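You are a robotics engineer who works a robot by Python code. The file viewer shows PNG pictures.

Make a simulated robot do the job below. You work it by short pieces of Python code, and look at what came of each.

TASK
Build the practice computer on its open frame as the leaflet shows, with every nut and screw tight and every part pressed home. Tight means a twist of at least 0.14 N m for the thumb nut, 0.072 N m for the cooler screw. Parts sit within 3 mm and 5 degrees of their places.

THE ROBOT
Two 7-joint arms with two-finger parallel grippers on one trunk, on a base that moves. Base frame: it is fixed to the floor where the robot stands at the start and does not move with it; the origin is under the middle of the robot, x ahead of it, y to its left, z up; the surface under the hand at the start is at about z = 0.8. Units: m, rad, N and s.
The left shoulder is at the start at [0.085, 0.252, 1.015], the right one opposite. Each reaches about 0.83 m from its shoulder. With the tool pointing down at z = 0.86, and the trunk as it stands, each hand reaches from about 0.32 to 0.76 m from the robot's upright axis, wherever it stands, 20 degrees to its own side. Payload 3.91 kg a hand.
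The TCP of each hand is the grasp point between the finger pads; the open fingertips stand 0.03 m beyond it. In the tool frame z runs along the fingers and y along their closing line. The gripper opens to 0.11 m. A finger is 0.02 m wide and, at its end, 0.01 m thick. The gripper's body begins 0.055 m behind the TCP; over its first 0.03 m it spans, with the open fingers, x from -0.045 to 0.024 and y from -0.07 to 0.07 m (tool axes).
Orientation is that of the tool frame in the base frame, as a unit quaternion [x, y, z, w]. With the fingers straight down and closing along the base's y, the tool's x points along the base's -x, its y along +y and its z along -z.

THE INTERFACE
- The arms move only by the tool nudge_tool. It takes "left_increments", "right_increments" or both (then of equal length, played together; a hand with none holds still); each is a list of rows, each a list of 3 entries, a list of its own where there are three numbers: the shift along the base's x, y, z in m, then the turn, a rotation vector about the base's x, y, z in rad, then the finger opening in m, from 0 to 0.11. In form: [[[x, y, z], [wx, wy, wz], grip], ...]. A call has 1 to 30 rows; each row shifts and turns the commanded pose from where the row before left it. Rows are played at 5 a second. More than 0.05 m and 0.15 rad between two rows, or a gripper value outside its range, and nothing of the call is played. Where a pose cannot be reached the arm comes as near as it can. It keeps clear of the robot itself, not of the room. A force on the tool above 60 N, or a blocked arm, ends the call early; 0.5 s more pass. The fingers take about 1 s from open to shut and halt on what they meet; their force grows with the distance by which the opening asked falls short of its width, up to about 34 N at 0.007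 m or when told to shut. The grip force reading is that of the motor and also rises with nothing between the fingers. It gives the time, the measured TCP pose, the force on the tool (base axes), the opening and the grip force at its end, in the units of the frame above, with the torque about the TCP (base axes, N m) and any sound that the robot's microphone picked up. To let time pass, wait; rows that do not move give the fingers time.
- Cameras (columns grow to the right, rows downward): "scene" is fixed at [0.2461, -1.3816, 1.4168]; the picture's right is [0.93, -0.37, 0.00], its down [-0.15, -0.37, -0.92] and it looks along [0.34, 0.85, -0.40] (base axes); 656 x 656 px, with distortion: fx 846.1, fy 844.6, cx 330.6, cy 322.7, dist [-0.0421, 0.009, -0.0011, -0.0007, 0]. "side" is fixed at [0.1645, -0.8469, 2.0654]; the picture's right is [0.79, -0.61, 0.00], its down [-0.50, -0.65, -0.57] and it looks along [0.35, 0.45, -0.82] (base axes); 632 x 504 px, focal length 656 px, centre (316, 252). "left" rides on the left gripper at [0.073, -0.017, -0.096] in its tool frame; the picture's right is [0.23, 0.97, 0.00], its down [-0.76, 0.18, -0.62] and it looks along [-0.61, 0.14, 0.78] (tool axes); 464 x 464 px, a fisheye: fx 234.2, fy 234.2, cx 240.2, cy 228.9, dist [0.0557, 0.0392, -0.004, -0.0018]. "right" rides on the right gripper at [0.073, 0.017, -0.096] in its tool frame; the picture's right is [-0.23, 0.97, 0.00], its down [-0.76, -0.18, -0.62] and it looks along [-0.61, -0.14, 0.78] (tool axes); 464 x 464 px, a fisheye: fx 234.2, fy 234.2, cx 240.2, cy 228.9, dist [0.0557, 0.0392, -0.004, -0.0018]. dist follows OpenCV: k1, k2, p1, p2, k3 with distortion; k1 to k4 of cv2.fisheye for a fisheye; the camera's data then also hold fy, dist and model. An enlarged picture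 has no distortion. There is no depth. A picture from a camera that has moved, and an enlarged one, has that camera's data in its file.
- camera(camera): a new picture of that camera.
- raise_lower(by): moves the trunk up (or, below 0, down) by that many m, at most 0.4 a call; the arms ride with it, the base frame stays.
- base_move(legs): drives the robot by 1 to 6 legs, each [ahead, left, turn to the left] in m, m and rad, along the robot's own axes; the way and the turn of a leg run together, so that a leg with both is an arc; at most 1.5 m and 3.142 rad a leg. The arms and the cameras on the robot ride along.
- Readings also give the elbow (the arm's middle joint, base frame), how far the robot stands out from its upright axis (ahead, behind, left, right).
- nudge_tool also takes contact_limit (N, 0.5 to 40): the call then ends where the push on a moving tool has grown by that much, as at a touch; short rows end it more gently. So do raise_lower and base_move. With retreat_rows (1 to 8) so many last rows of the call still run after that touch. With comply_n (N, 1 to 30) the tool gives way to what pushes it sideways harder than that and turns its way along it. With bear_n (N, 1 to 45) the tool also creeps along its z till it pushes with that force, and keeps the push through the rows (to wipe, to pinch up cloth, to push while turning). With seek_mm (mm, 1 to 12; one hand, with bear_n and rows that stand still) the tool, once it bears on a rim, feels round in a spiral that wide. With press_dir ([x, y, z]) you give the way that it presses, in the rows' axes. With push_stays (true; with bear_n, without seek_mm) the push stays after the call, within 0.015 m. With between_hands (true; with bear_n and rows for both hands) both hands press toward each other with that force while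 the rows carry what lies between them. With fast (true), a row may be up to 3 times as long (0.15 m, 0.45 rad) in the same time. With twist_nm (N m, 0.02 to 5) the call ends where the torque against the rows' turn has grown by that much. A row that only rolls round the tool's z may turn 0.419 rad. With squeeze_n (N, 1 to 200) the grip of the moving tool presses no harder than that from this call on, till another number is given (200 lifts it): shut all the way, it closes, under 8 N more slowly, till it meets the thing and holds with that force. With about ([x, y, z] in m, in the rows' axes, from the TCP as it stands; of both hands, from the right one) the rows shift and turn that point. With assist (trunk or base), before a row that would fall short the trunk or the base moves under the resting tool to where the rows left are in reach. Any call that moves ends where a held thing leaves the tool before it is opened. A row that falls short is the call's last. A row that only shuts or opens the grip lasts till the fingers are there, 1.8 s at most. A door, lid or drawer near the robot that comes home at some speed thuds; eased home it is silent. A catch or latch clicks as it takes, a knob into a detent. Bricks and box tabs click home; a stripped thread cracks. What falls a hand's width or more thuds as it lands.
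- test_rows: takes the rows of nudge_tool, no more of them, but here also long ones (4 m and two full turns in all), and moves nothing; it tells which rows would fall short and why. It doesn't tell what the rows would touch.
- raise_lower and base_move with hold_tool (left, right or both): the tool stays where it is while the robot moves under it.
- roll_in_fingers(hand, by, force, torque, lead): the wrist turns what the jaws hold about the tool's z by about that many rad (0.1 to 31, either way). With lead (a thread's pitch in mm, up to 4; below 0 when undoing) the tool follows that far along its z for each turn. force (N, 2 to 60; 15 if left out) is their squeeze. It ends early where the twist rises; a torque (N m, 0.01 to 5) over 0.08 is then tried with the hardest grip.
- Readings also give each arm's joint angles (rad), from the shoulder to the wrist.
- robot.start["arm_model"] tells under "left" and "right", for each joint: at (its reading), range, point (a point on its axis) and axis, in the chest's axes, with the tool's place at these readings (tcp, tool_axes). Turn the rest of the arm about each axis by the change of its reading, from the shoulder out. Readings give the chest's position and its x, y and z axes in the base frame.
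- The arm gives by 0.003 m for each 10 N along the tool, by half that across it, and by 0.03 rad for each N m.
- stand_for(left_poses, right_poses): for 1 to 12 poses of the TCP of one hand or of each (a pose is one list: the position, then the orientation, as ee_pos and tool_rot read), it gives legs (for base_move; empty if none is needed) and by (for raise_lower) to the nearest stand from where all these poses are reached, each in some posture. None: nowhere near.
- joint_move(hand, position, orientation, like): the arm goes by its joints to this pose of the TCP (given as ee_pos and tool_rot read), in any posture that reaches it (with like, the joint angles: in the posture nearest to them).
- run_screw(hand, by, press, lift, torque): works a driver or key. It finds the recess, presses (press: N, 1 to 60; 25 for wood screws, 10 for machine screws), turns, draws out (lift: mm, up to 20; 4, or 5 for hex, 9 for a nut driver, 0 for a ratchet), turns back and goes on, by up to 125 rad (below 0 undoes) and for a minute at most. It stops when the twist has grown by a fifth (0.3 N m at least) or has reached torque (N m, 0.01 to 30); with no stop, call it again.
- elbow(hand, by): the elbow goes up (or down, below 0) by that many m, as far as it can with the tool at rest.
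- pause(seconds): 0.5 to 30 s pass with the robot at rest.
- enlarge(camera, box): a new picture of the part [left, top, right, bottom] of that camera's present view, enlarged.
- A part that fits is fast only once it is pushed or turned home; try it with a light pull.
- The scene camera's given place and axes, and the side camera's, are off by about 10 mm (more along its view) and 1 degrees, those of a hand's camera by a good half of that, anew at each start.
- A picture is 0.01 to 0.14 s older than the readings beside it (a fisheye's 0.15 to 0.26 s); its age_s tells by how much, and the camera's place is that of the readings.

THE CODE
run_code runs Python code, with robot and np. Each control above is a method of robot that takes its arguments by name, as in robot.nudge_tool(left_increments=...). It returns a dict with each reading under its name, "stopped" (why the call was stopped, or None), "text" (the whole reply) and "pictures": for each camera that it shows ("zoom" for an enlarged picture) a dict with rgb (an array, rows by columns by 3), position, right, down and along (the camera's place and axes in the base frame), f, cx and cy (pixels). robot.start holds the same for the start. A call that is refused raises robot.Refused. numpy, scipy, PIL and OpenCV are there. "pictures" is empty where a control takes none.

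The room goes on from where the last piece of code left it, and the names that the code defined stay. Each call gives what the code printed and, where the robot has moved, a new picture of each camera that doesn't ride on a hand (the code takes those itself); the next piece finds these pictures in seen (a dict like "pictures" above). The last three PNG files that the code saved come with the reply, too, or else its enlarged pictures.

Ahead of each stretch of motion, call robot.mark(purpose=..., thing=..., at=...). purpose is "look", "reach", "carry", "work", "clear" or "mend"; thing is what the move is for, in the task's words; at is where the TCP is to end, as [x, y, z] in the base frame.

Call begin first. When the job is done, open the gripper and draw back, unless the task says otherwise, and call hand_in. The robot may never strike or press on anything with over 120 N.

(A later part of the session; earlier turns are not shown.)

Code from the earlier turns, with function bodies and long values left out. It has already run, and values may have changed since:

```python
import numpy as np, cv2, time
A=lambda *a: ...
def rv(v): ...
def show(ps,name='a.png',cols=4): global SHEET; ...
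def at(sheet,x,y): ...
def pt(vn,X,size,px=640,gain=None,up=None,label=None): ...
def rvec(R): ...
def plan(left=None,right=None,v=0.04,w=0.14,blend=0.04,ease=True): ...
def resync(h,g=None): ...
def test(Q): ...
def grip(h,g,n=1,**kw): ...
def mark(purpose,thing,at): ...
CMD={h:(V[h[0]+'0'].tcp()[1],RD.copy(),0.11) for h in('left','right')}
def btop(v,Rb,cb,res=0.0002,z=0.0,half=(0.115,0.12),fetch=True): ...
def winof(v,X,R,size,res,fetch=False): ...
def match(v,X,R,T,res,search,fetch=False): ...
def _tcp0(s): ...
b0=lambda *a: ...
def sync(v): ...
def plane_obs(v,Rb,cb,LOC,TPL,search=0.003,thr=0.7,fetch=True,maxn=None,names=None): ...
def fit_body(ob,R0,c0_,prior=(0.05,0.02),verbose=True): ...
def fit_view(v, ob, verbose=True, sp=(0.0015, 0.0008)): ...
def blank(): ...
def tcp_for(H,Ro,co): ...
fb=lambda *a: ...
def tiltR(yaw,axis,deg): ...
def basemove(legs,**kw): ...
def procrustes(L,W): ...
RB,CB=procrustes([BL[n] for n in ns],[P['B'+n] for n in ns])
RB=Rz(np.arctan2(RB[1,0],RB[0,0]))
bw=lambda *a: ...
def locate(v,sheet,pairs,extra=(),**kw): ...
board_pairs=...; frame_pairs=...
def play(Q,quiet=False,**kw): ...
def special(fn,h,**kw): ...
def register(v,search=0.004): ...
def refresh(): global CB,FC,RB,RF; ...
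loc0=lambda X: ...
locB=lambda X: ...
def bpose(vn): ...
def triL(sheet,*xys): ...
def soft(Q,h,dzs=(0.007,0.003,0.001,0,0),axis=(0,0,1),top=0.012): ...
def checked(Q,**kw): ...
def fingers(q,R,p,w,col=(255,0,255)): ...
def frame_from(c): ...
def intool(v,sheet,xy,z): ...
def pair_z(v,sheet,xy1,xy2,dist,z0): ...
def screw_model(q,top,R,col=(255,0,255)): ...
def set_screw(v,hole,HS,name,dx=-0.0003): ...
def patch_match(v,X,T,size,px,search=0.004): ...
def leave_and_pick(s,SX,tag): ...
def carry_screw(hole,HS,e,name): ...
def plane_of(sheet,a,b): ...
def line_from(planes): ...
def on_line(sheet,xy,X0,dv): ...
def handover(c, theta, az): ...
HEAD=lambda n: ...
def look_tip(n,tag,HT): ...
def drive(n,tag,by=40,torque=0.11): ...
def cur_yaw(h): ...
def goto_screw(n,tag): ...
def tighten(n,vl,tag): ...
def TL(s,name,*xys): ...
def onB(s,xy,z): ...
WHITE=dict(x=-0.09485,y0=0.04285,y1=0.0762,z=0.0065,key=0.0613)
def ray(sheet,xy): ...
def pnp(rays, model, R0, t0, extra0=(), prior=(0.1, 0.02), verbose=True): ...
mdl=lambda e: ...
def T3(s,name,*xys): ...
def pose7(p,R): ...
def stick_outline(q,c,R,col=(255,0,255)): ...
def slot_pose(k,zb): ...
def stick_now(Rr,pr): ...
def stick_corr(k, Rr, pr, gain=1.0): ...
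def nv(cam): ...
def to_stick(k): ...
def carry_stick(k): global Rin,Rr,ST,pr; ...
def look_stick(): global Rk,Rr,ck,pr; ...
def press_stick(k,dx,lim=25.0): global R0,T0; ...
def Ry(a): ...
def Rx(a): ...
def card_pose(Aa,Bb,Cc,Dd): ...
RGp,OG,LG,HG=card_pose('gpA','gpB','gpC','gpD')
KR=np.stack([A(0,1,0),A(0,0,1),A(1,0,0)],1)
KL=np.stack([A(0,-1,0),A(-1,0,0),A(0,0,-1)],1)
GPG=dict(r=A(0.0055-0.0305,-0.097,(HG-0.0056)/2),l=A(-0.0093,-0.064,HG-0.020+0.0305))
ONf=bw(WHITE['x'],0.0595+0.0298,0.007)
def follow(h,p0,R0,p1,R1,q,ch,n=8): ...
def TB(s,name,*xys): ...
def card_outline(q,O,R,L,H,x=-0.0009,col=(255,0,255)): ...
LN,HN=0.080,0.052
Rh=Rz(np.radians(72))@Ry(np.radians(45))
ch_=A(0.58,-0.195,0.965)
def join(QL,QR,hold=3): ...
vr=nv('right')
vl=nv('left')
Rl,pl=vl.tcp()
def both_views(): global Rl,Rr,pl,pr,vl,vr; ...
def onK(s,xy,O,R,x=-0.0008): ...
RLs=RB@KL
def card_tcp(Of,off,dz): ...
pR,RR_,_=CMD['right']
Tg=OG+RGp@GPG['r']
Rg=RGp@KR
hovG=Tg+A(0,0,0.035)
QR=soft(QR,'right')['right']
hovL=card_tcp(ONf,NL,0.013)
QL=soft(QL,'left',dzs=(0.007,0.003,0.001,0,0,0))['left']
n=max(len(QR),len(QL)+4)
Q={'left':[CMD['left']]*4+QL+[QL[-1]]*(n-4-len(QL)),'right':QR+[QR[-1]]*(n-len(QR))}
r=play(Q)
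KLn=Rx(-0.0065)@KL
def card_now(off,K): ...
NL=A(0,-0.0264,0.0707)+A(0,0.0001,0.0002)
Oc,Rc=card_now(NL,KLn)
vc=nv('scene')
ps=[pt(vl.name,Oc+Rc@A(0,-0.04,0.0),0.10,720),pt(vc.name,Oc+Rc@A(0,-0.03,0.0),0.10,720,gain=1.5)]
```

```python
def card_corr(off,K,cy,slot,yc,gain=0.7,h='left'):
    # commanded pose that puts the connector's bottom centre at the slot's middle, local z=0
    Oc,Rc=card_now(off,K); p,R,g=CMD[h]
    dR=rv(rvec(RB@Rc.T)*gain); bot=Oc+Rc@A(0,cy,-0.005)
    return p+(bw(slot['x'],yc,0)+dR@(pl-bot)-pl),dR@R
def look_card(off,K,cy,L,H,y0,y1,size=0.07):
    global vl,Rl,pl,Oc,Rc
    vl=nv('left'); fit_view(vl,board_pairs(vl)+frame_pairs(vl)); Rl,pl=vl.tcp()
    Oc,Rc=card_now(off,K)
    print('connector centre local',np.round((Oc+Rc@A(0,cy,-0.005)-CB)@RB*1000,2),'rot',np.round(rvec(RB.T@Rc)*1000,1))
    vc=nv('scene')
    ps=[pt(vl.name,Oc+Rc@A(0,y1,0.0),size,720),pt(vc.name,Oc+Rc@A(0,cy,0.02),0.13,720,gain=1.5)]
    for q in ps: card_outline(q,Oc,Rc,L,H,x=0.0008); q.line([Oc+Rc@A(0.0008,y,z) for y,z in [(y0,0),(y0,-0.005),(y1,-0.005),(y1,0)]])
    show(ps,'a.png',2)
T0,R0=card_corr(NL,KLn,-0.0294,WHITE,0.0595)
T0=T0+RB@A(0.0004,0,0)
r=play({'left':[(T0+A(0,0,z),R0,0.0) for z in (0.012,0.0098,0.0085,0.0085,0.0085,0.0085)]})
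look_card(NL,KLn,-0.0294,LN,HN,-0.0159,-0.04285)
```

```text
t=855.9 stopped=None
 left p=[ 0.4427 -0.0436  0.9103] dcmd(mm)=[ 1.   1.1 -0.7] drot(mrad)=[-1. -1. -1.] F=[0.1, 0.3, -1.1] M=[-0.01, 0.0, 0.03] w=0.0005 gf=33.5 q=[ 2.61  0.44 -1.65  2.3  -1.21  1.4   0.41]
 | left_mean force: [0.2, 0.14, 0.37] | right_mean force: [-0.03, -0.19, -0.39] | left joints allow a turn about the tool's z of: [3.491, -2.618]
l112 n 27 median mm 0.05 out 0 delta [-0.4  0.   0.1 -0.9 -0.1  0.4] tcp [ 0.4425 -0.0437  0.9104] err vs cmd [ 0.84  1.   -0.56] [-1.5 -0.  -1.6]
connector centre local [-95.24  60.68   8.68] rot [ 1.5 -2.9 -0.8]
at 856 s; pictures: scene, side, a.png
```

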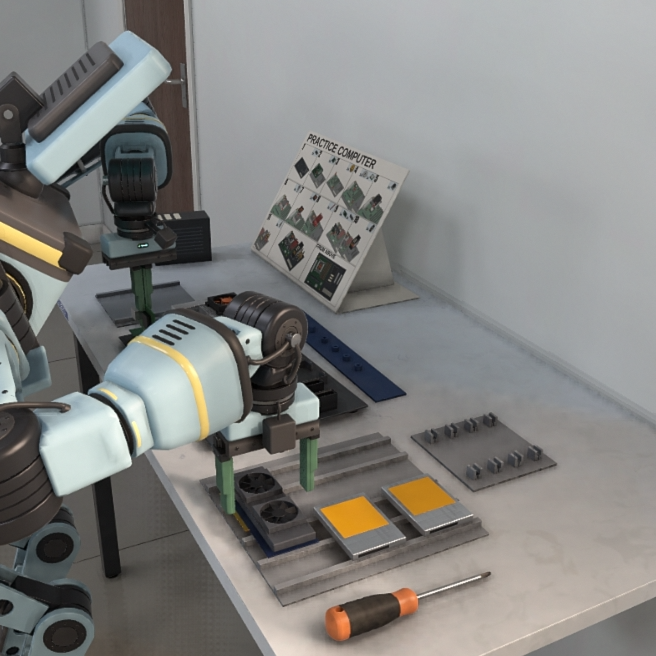

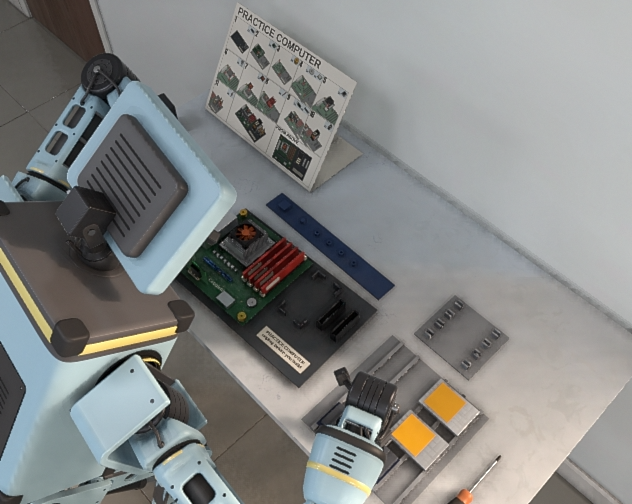

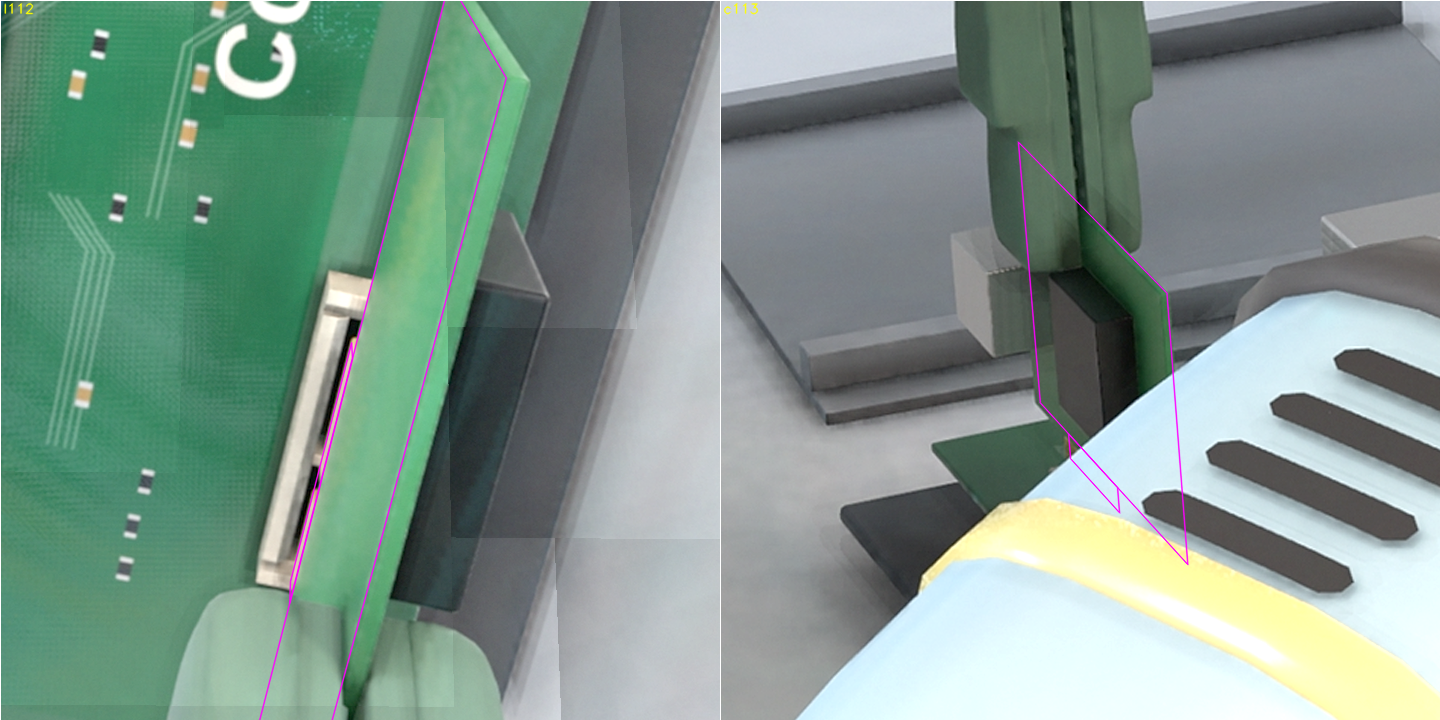

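```python
T0,R0=card_corr(NL,KLn,-0.0294,WHITE,0.0595,gain=0.5)
T0=T0+RB@A(-0.0001,0.0001,0)
mark('work','network card',T0+A(0,0,0.002))
r=play({'left':[(T0+A(0,0,z),R0,0.0) for z in (0.008,0.0075,0.006,0.0045,0.003,0.0015,0.0,-0.0015)]},contact_limit=6.0)
look_card(NL,KLn,-0.0294,LN,HN,-0.0159,-0.04285)
```

```text
t=858.1 stopped=stopped in row 8 (left hand): the force on the tool changed by as much as was asked; the commanded pose now lies on the row's line, as far along as the tool got
 left p=[ 0.4438 -0.0439  0.9038] dcmd(mm)=[ 1.5  1.7 -0.5] drot(mrad)=[-1. -1. -3.] F=[1.3, 1.8, -0.3] M=[-0.11, -0.02, -0.01] w=0.0005 gf=33.7 q=[ 2.6   0.43 -1.66  2.3  -1.23  1.39  0.42]
 | left joints allow a turn about the tool's z of: [3.491, -2.618] | heard: snap | stopped in row 8 (left hand): the force on the tool changed by as much as was asked; the commanded pose now lies on the row's line, as far along as the tool got
l114 n 26 median mm 0.05 out 0 delta [ 0.1  0.1  0.8 -0.9 -0.3 -0.2] tcp [ 0.4431 -0.0441  0.9039] err vs cmd [ 0.83  1.47 -0.45] [-0.1 -1.1 -1.5]
connector centre local [-94.79  60.16   2.16] rot [ 1.9 -2.7 -0.3]
at 858 s; pictures: scene, side, a.png
```

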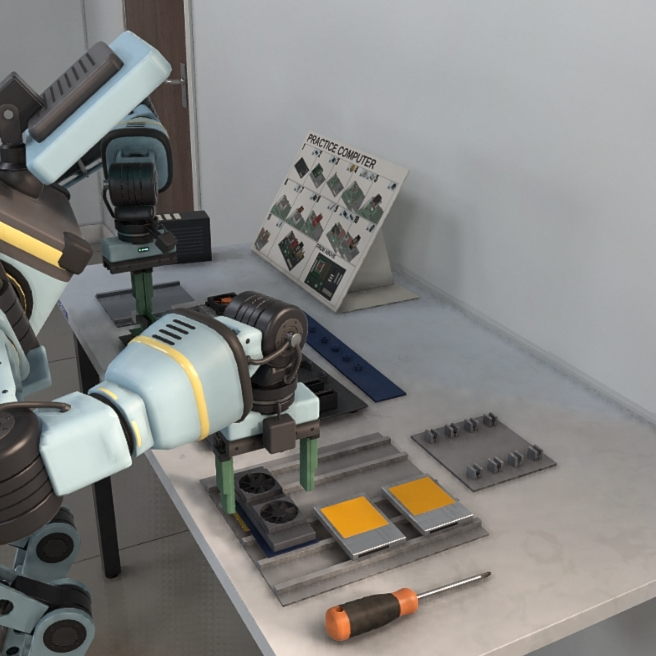

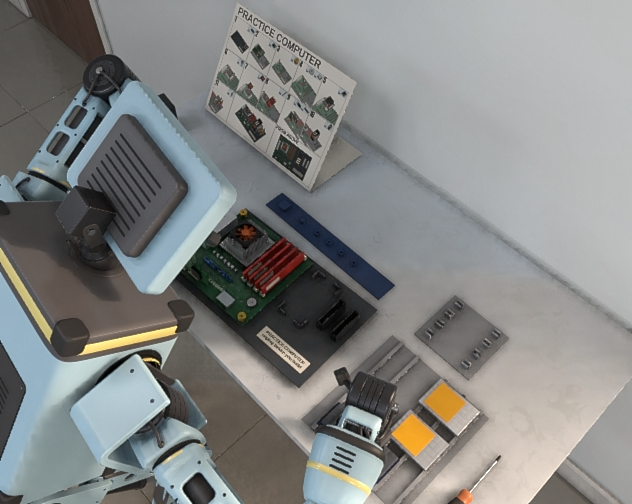

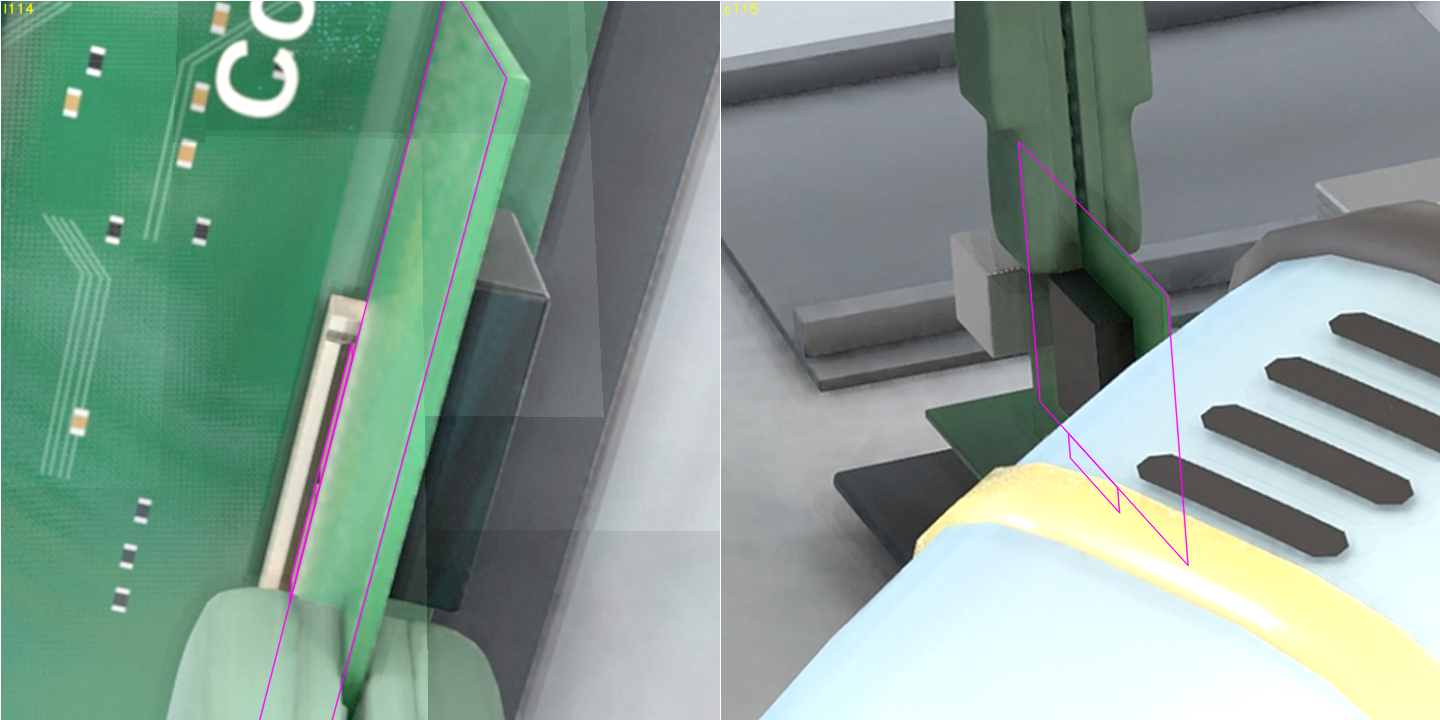

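```python
vr=nv('right'); Rr,pr=vr.tcp(); print(pr-CMD['right'][0],rvec(Rr@Rg.T))
q=pt(vr.name,OG+RGp@A(0,-0.075,0.03),0.2,1200,gain=1.5); card_outline(q,OG,RGp,LG,HG)
q.line([OG+RGp@A(-0.0008,y,z) for y,z in [(-0.0236,0),(-0.0236,-0.0055),(-0.1088,-0.0055),(-0.1088,0)]])
for zz in (-0.0056,HG): q.line([OG+RGp@A(0.001,-0.097+0.01,zz),OG+RGp@A(0.001,-0.097-0.01,zz)],col=(0,255,255),closed=False)
show([q],'a.png',1)
```

```text
[ 0.0009 -0.0003  0.001 ] [-0.0002 -0.0006  0.0002]
at 858 s; pictures: a.png
```

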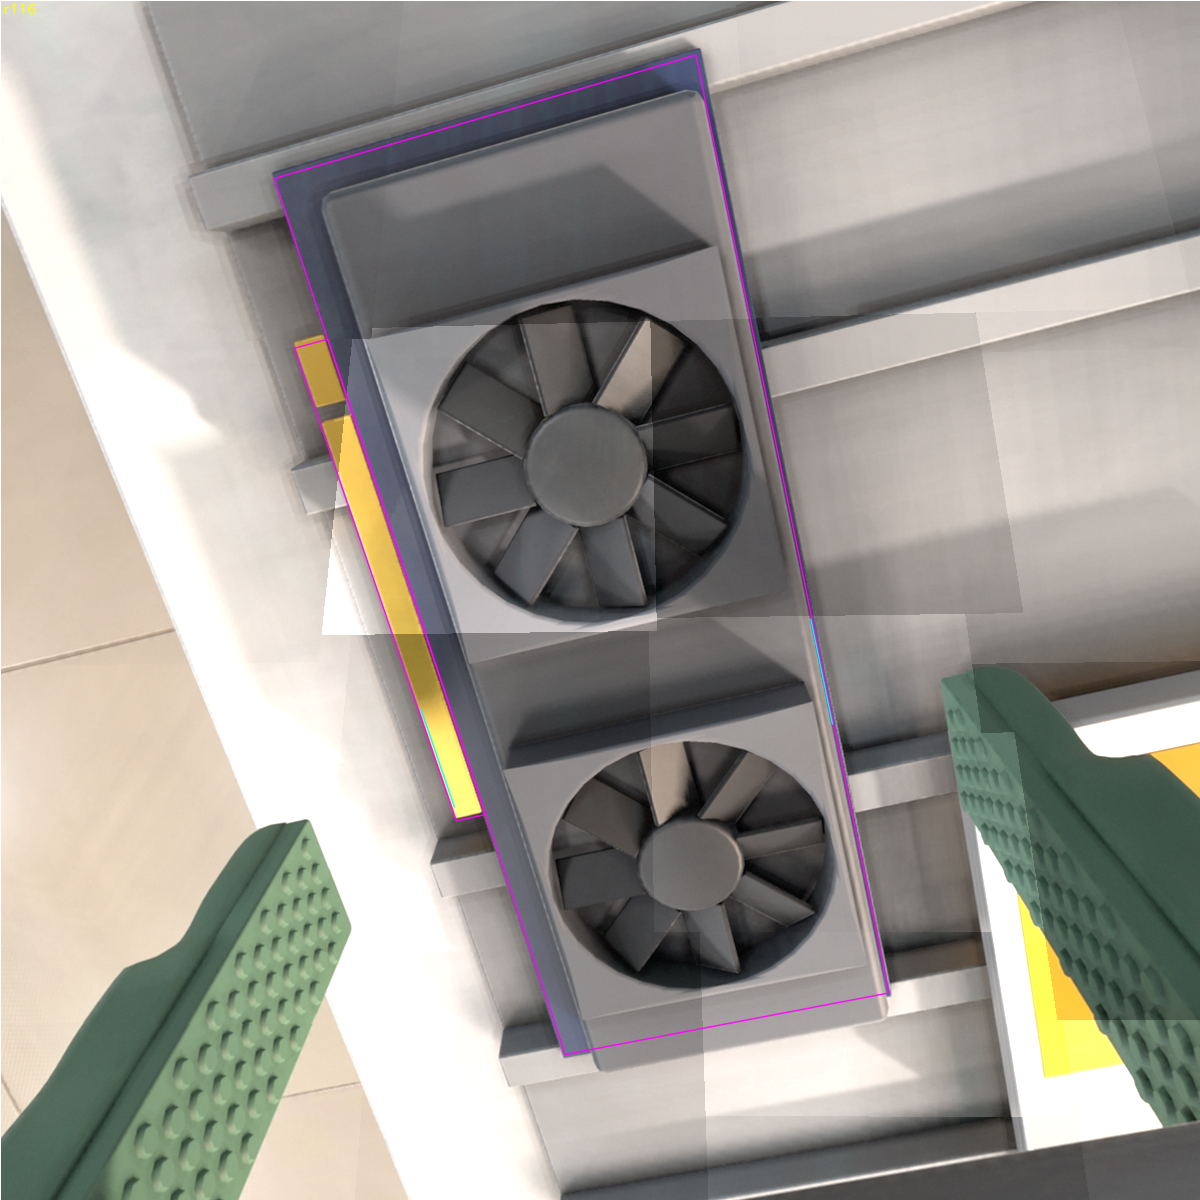

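```python
HG=0.0635; LG=0.164
GPG['l']=A(-0.0093,-0.064,HG-0.020+0.0305)
Og=ch_-Rh@A(0,-0.080,0.035)
pRg,RRg=Og+Rh@GPG['r'],Rh@KR; pLg,RLg=Og+Rh@GPG['l'],Rh@KL
preLg=pLg-0.045*RLg[:,2]
pL,RL_,_=CMD['left']
mark('clear','network card',preLg)
grip('left',0.016)
QL=plan(left=[(pL+A(0,0,0.025),RL_,0.016),(pL+A(0.01,0,0.06),RL_,0.02),(preLg,RLg,0.045)],v=0.04,blend=0.02)
r=checked(QL)
T=Tg+A(-0.0002,0.0008,-0.0005)
mark('reach','GPU',T)
Q=soft(plan(right=[(T+A(0,0,0.012),Rg,0.083)],v=0.02),'right',dzs=(0.006,0.002,0,0))
r=play(Q)
r=grip('right',0.0,squeeze_n=200)
vr=nv('right'); Rr,pr=vr.tcp(); print(pr-Tg,rvec(Rr@Rg.T)); vc=nv('scene')
ps=[pt(n,OG+RGp@A(0,-0.075,0.03),0.2,900,gain=1.3) for n in (vr.name,vc.name)]
for q in ps: card_outline(q,OG,RGp,LG,HG)
show(ps,'a.png',2)
```

```text
t=858.6 stopped=None
 left p=[ 0.4437 -0.0459  0.905 ] dcmd(mm)=[ 1.4 -0.3  0.7] drot(mrad)=[-1. -1. -3.] F=[-0.3, 0.5, -0.6] M=[0.0, -0.01, 0.0] w=0.0165 gf=0.1 q=[ 2.6   0.43 -1.66  2.3  -1.23  1.39  0.42]
 | left_mean force: [0.69, 1.17, -0.21] | right_mean force: [0.0, 0.05, 0.11] | left joints allow a turn about the tool's z of: [3.491, -2.618]
test 13 rows: every row is in reach
t=861.9 stopped=None
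 left p=[ 0.5822 -0.1406  1.0319] dcmd(mm)=[ 1.1 -0.8  0.9] drot(mrad)=[ 4. -3. -0.] F=[-0.5, 0.2, 0.1] M=[0.0, 0.02, 0.03] w=0.0453 gf=0.1 q=[ 2.5   0.45 -1.54  1.67 -0.77  1.09  0.84]
 | left joints allow a turn about the tool's z of: [4.014, -2.618]
t=863.2 stopped=None
 right p=[ 0.4931 -0.5747  0.8365] dcmd(mm)=[ 1.6 -0.8  0.9] drot(mrad)=[-0.  0.  1.] F=[0.6, -0.2, -0.3] M=[0.0, -0.02, 0.01] w=0.0830 gf=0.0 q=[ 2.38  1.65 -1.72  2.14  1.58 -1.61  1.95]
 | right joints allow a turn about the tool's z of: [1.047, -4.887]
t=864.2 stopped=None
 right p=[ 0.493  -0.5747  0.8364] dcmd(mm)=[ 1.5 -0.8  0.8] drot(mrad)=[-0.  0.  1.] F=[-0.7, -0.2, 0.2] M=[-0.08, 0.08, -0.04] w=0.0683 gf=33.7 q=[ 2.38  1.65 -1.72  2.14  1.58 -1.61  1.95]
 | left_mean force: [0.1, -0.06, 0.23] | right_mean force: [-0.01, -0.08, 0.17] | right joints allow a turn about the tool's z of: [1.047, -4.887]
[0.0007 0.     0.0007] [ 0.0001 -0.0009  0.0001]
at 864 s; pictures: scene, side, a.png
```

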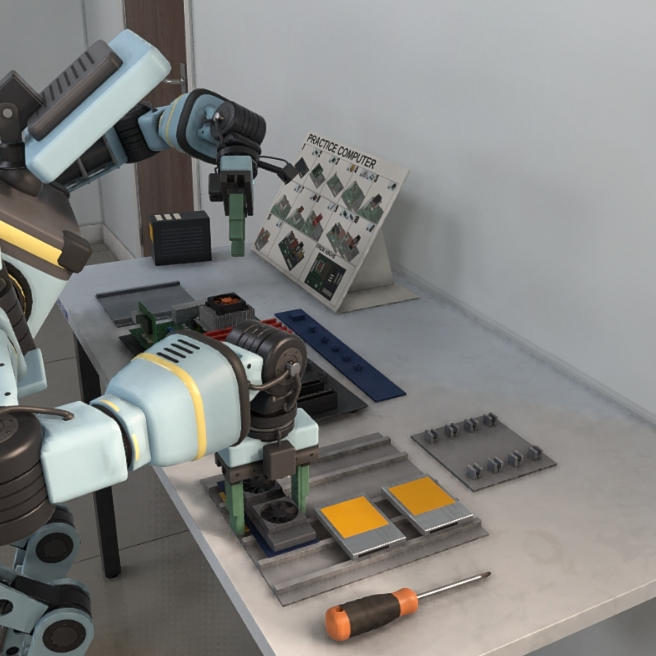

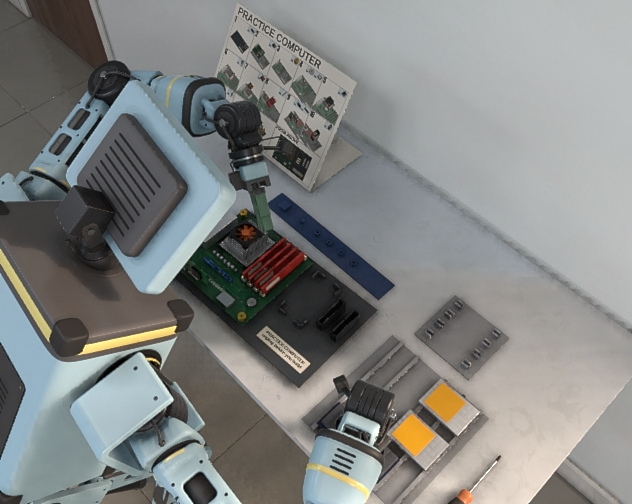

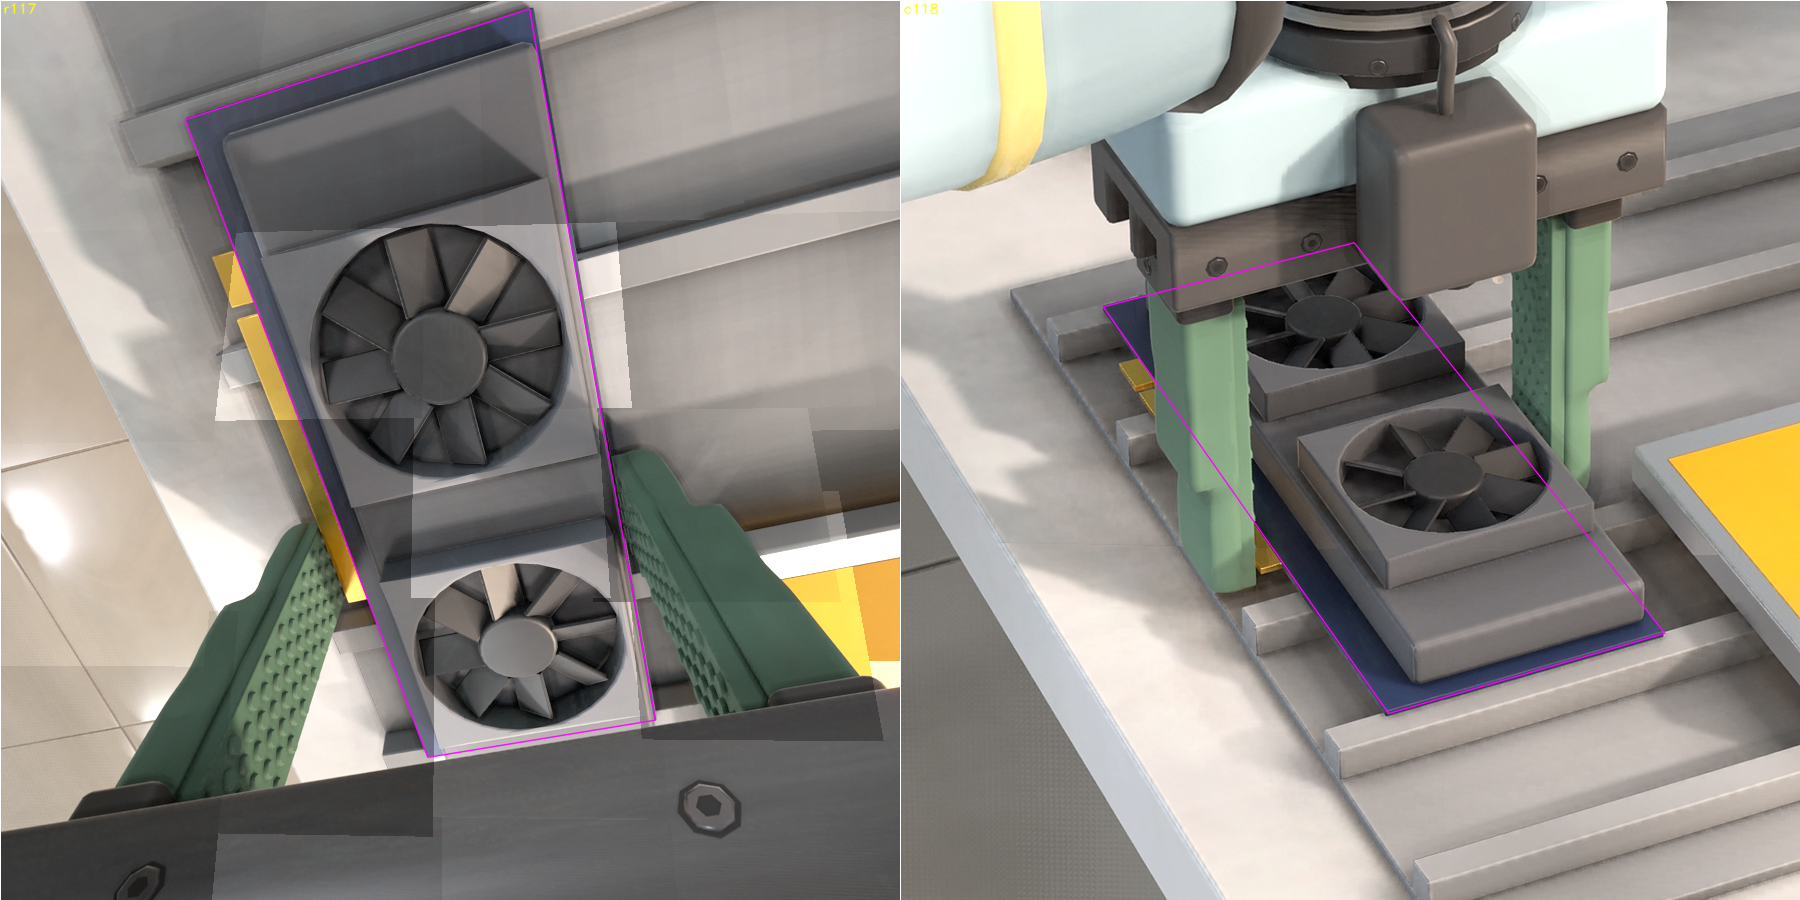

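```python
GR=RGp.T@(pr-OG); print(GR)
p,R,_=CMD['right']
mark('carry','GPU',pRg)
r=play({'right':[(p+A(0,0,z),R,0.0) for z in (0.004,0.012,0.021,0.027,0.03)]})
vr=nv('right'); Rr,pr=vr.tcp(); vc=nv('scene')
Rc=Rr@KR.T; Oc=pr-Rc@GR
ps=[pt(n,Oc+Rc@A(0,-0.075,0.03),0.2,900,gain=1.3) for n in (vr.name,vc.name)]
for q in ps: card_outline(q,Oc,Rc,LG,HG)
show(ps,'a.png',2)
```

```text
[-0.0257 -0.097   0.0296]
t=865.5 stopped=None
 right p=[ 0.4914 -0.5741  0.8653] dcmd(mm)=[-0.1 -0.2 -0.3] drot(mrad)=[-0.  0.  1.] F=[0.2, 0.2, -2.2] M=[-0.02, -0.02, 0.01] w=0.0683 gf=34.2 q=[ 2.4   1.64 -1.66  2.13  1.63 -1.7   1.96]
 | right joints allow a turn about the tool's z of: [1.047, -4.887]
at 866 s; pictures: scene, side, a.png
```

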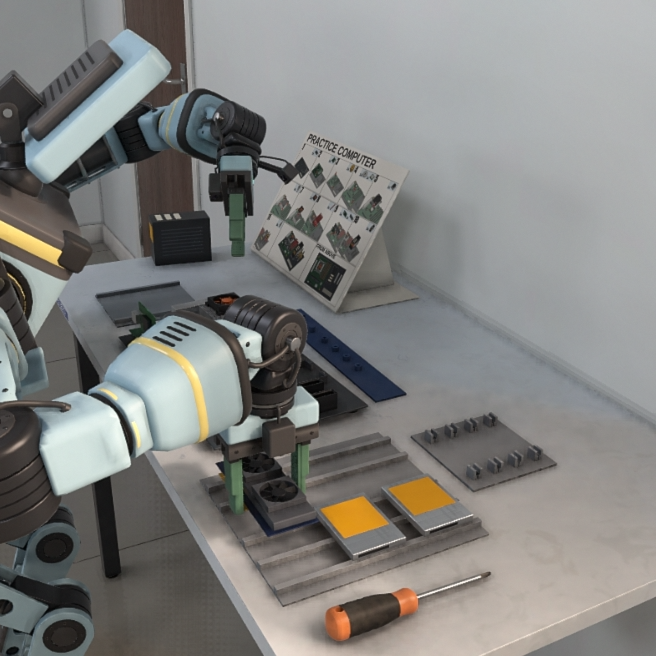

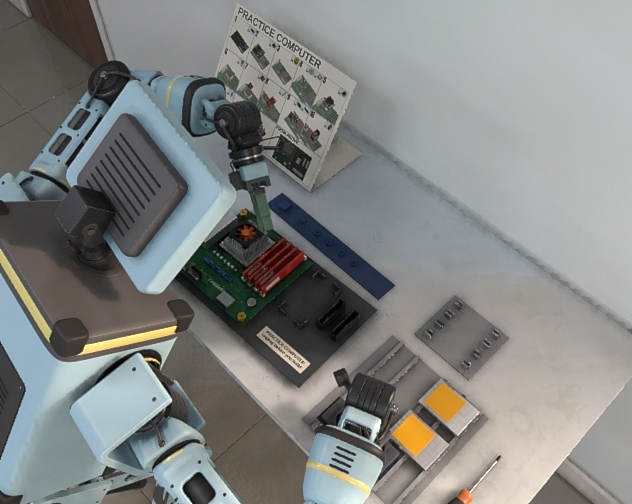

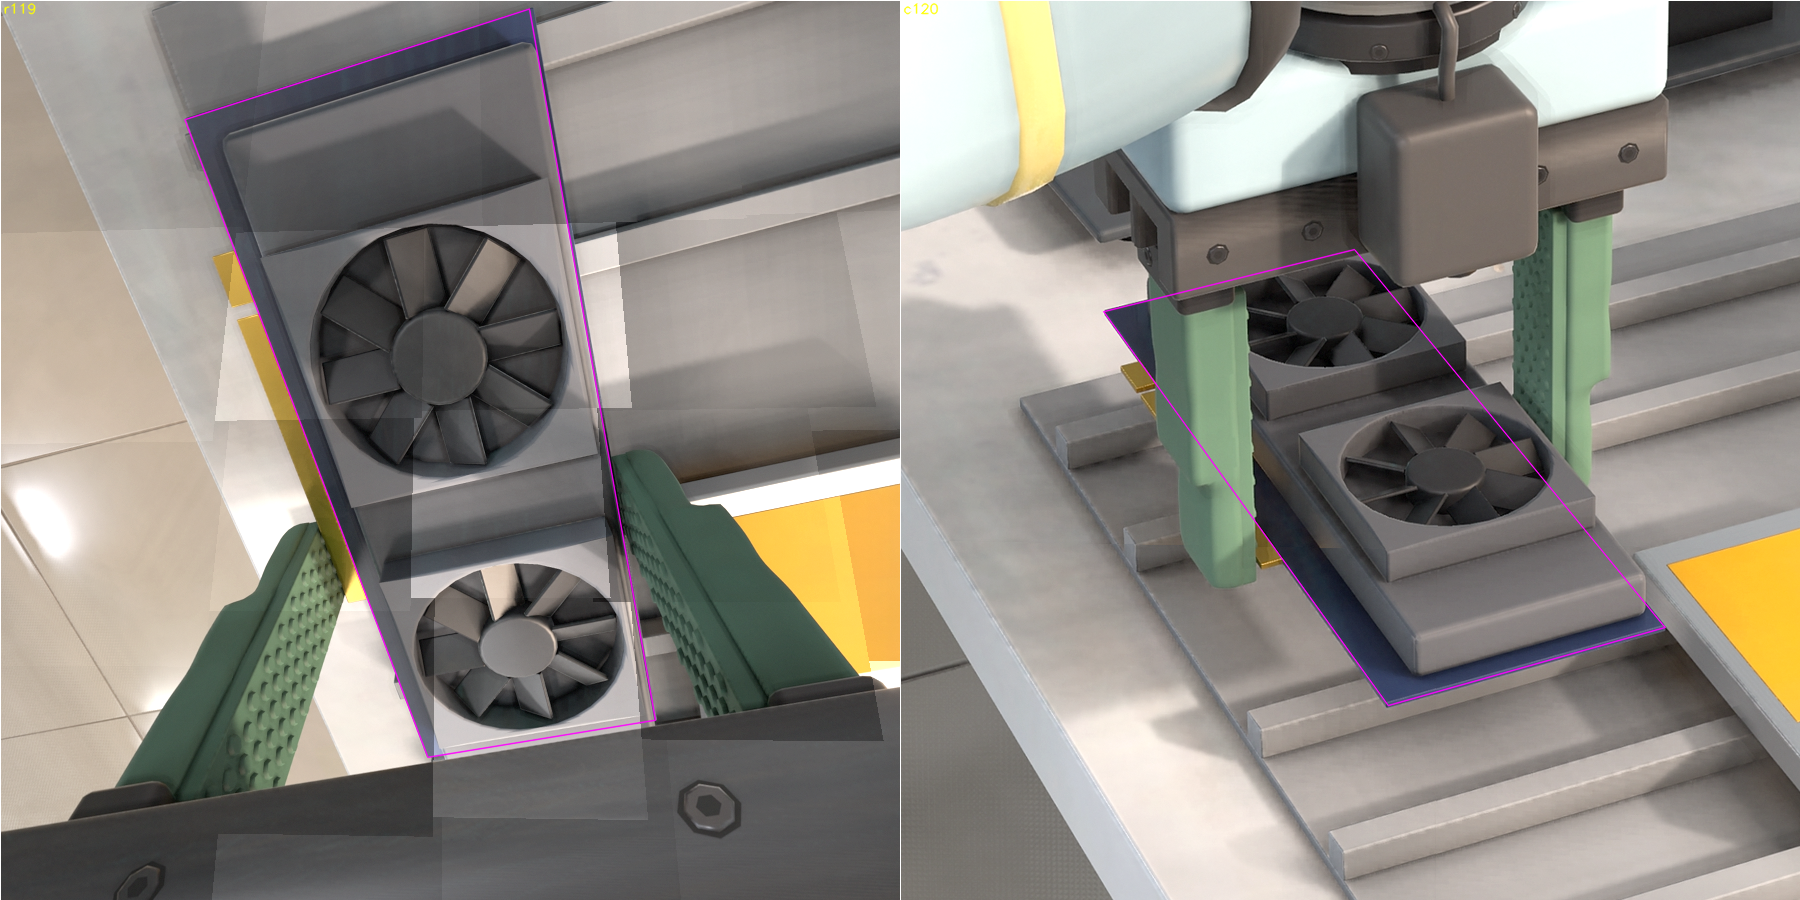

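```python
p,R,_=CMD['right']
Q=plan(right=[(p+A(0.005,0.01,0.045),R,0.0),(pRg,RRg,0.0)],v=0.03,w=0.11,blend=0.03)
Q['right']+= [Q['right'][-1]]*3
pL,RL_,_=CMD['left']
tips=[pL+RL_@A(sx*0.01,sy*0.03,0.0305) for sx in (-1,1) for sy in (-1,1)]
box=[A(x,y,z) for x in (-0.02,0.001) for y in (0,-LG) for z in (-0.0056,HG)]
for p_,R_,g in Q['right'][:-3]:
    Rc_=R_@KR.T; O_=p_-Rc_@GR
    d=min(np.linalg.norm(np.maximum(0,np.maximum(A(-0.02,-LG,-0.016)-k,k-A(0.006,0,HG+0.011)))) for k in [Rc_.T@(t-O_) for t in tips])
    print(np.round(p_,3),'gap %.3f'%d,'low %.3f'%min((O_+Rc_@b)[2] for b in box))
r=checked(Q)
both_views()
Rc=Rr@KR.T; Oc=pr-Rc@GR
ps=[pt(n,Oc+Rc@A(0,-0.075,0.03),0.19,900,gain=1.3) for n in (vr.name,vl.name)]
for q in ps: card_outline(q,Oc,Rc,LG,HG)
show(ps,'a.png',2)
```

```text
[ 0.493 -0.571  0.877] gap 0.332 low 0.850
[ 0.496 -0.565  0.898] gap 0.315 low 0.871
[ 0.502 -0.543  0.914] gap 0.285 low 0.884
[ 0.509 -0.516  0.92 ] gap 0.256 low 0.886
[ 0.516 -0.49   0.925] gap 0.228 low 0.888
[ 0.524 -0.464  0.93 ] gap 0.202 low 0.890
[ 0.531 -0.437  0.936] gap 0.177 low 0.893
[ 0.538 -0.411  0.941] gap 0.153 low 0.896
[ 0.545 -0.385  0.946] gap 0.130 low 0.900
[ 0.552 -0.358  0.951] gap 0.109 low 0.904
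[ 0.559 -0.332  0.956] gap 0.091 low 0.909
[ 0.567 -0.306  0.962] gap 0.074 low 0.914
[ 0.574 -0.279  0.967] gap 0.056 low 0.920
[ 0.581 -0.253  0.972] gap 0.038 low 0.926
[ 0.587 -0.232  0.976] gap 0.027 low 0.932
[ 0.589 -0.221  0.978] gap 0.020 low 0.935
test 19 rows: every row is in reach
t=869.4 stopped=None
 right p=[ 0.592  -0.2207  0.9791] dcmd(mm)=[2.6 0.5 0.8] drot(mrad)=[-2.  3. -2.] F=[-0.8, -0.3, -2.2] M=[-0.03, -0.01, 0.0] w=0.0683 gf=33.9 q=[ 2.38  0.98 -1.48  2.14  1.87 -0.95  1.48]
 | left_mean force: [0.21, 0.45, 0.02] | right_mean force: [-0.32, 0.39, -2.0] | right joints allow a turn about the tool's z of: [1.571, -4.538]
r121 n 18 median mm 0.04 out 0 delta [ 2.6  0.1  0.6  0.1 -0.7  0.2] tcp [ 0.5909 -0.2214  0.9794] err vs cmd [ 1.57 -0.18  1.08] [ 0.9  3.4 -0.6]
l122 n 28 median mm 0.06 out 0 delta [ 1.2  1.  -1.2 -0.4 -0.1  0.7] tcp [ 0.5823 -0.1408  1.0318] err vs cmd [ 1.17 -0.96  0.79] [ 4.6 -0.5 -1.7]
at 869 s; pictures: scene, side, a.png
```

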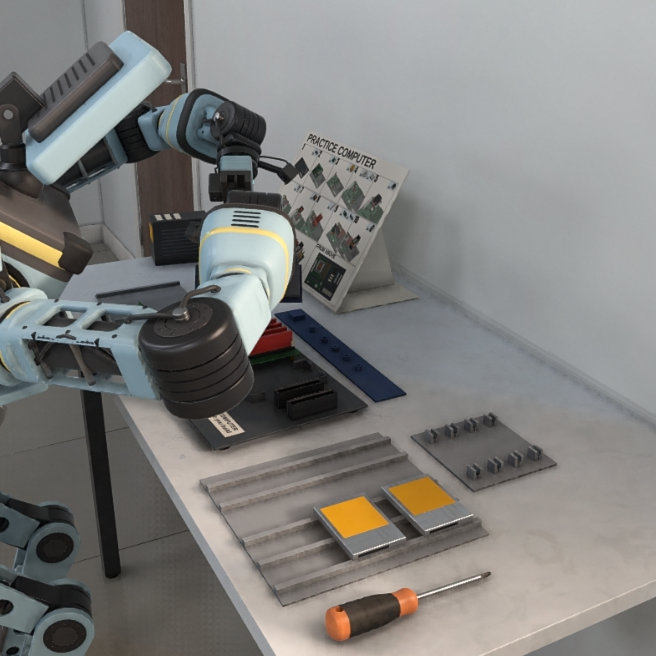

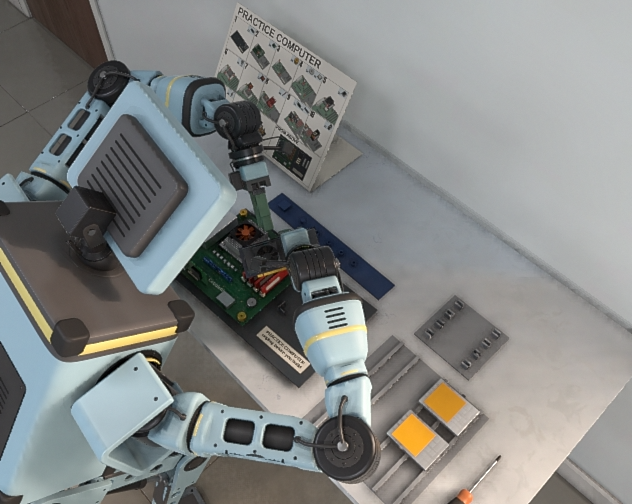

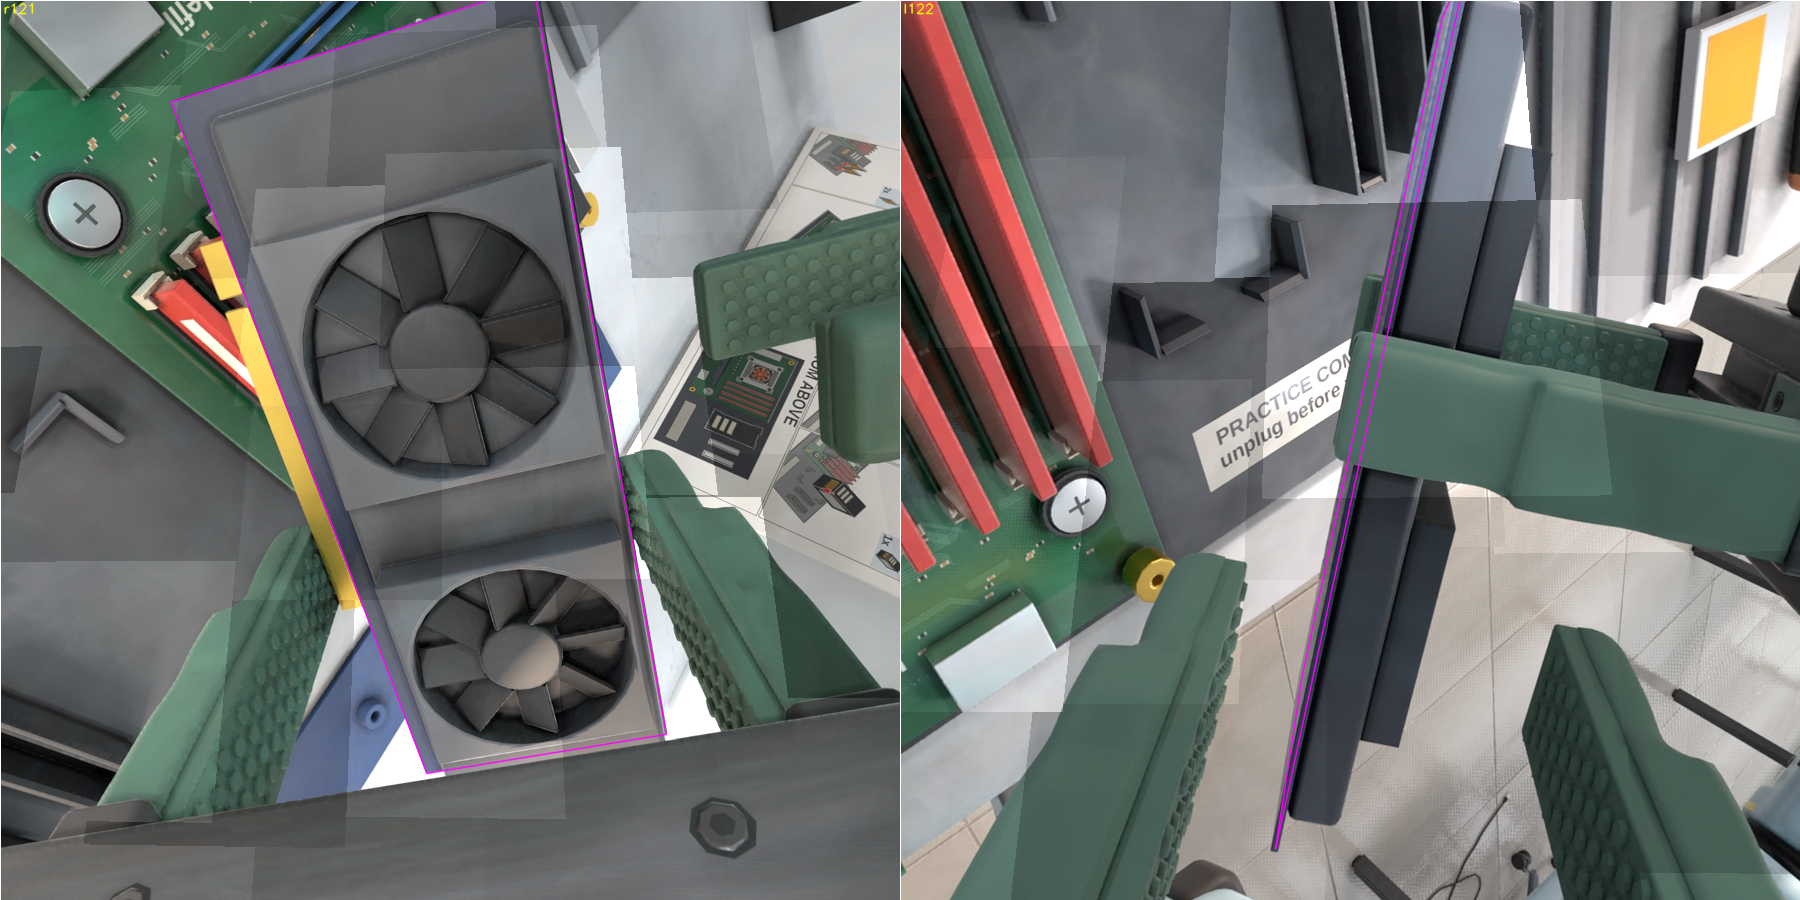

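```python
def onKz(s,xy,O,R,z):
    q,u,w=at(s,*xy); X=q.onplane(u,w,O+R@A(0,0,z),R[:,2]); return np.round(R.T@(X-O)*1000,2)
print(onKz('a',(1455,530),Oc,Rc,0.0585),onKz('a',(1398,747),Oc,Rc,0.0585),onKz('a',(1551,153),Oc,Rc,0.0585),onKz('a',(1272,851),Oc,Rc,HG),onKz('a',(1279,852),Oc,Rc,HG))
GPG['l']=A(-0.0094,-0.063,HG-0.022+0.0305)
pL,RL_,_=CMD['left']
Tl=Oc+Rc@GPG['l']; Rt=Rc@KL
Tc=pL+(Tl-pl); Rcmd=Rt@Rl.T@RL_
mark('reach','GPU',Tl)
Q=soft(plan(left=[(Tc-0.012*Rt[:,2],Rcmd,0.036)],v=0.02),'left',dzs=(0.006,0.002,0,0,0),axis=-Rt[:,2])
r=checked(Q)
both_views()
Rc=Rr@KR.T; Oc=pr-Rc@GR
print('left tcp in card',np.round(Rc.T@(pl-Oc)*1000,1),np.round(rvec((Rc@KL).T@Rl)*1000,1))
ps=[pt(n,Oc+Rc@A(0,-0.07,0.04),0.12,720,gain=1.3) for n in (vr.name,vl.name)]
for q in ps: card_outline(q,Oc,Rc,LG,HG)
show(ps,'a.png',2)
```

```text
[-20.89 -73.14  58.5 ] [-20.72 -25.42  58.5 ] [ -20.67 -139.82   58.5 ] [-0.39  0.71 63.5 ] [-1.81  0.63 63.5 ]
test 7 rows: every row is in reach
t=870.9 stopped=None
 left p=[ 0.5702 -0.1707  0.9963] dcmd(mm)=[-0.1 -0.3 -0.9] drot(mrad)=[-3. -3. -2.] F=[-0.4, -0.2, -0.7] M=[0.0, 0.0, 0.0] w=0.0365 gf=0.1 q=[ 2.46  0.4  -1.58  1.71 -0.82  0.98  0.87]
 | left_mean force: [-0.4, -0.25, -0.41] | right_mean force: [0.14, 0.0, -1.87] | left joints allow a turn about the tool's z of: [4.014, -2.793]
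r123 n 19 median mm 0.04 out 0 delta [ 2.4  0.1  0.3  0.1 -0.7 -0.1] tcp [ 0.5908 -0.2216  0.9794] err vs cmd [ 1.43 -0.36  1.1 ] [ 0.5  2.8 -1. ]
l124 n 23 median mm 0.05 out 0 delta [ 1.5  0.4 -1.1 -0.4 -0.6  0.2] tcp [ 0.5699 -0.1715  0.9957] err vs cmd [-0.42 -1.02 -1.55] [-0.3 -1.5 -3.6]
left tcp in card [ -8.  -61.6  70.1] [-4.2  0.1  2.3]
at 871 s; pictures: scene, side, a.png
```

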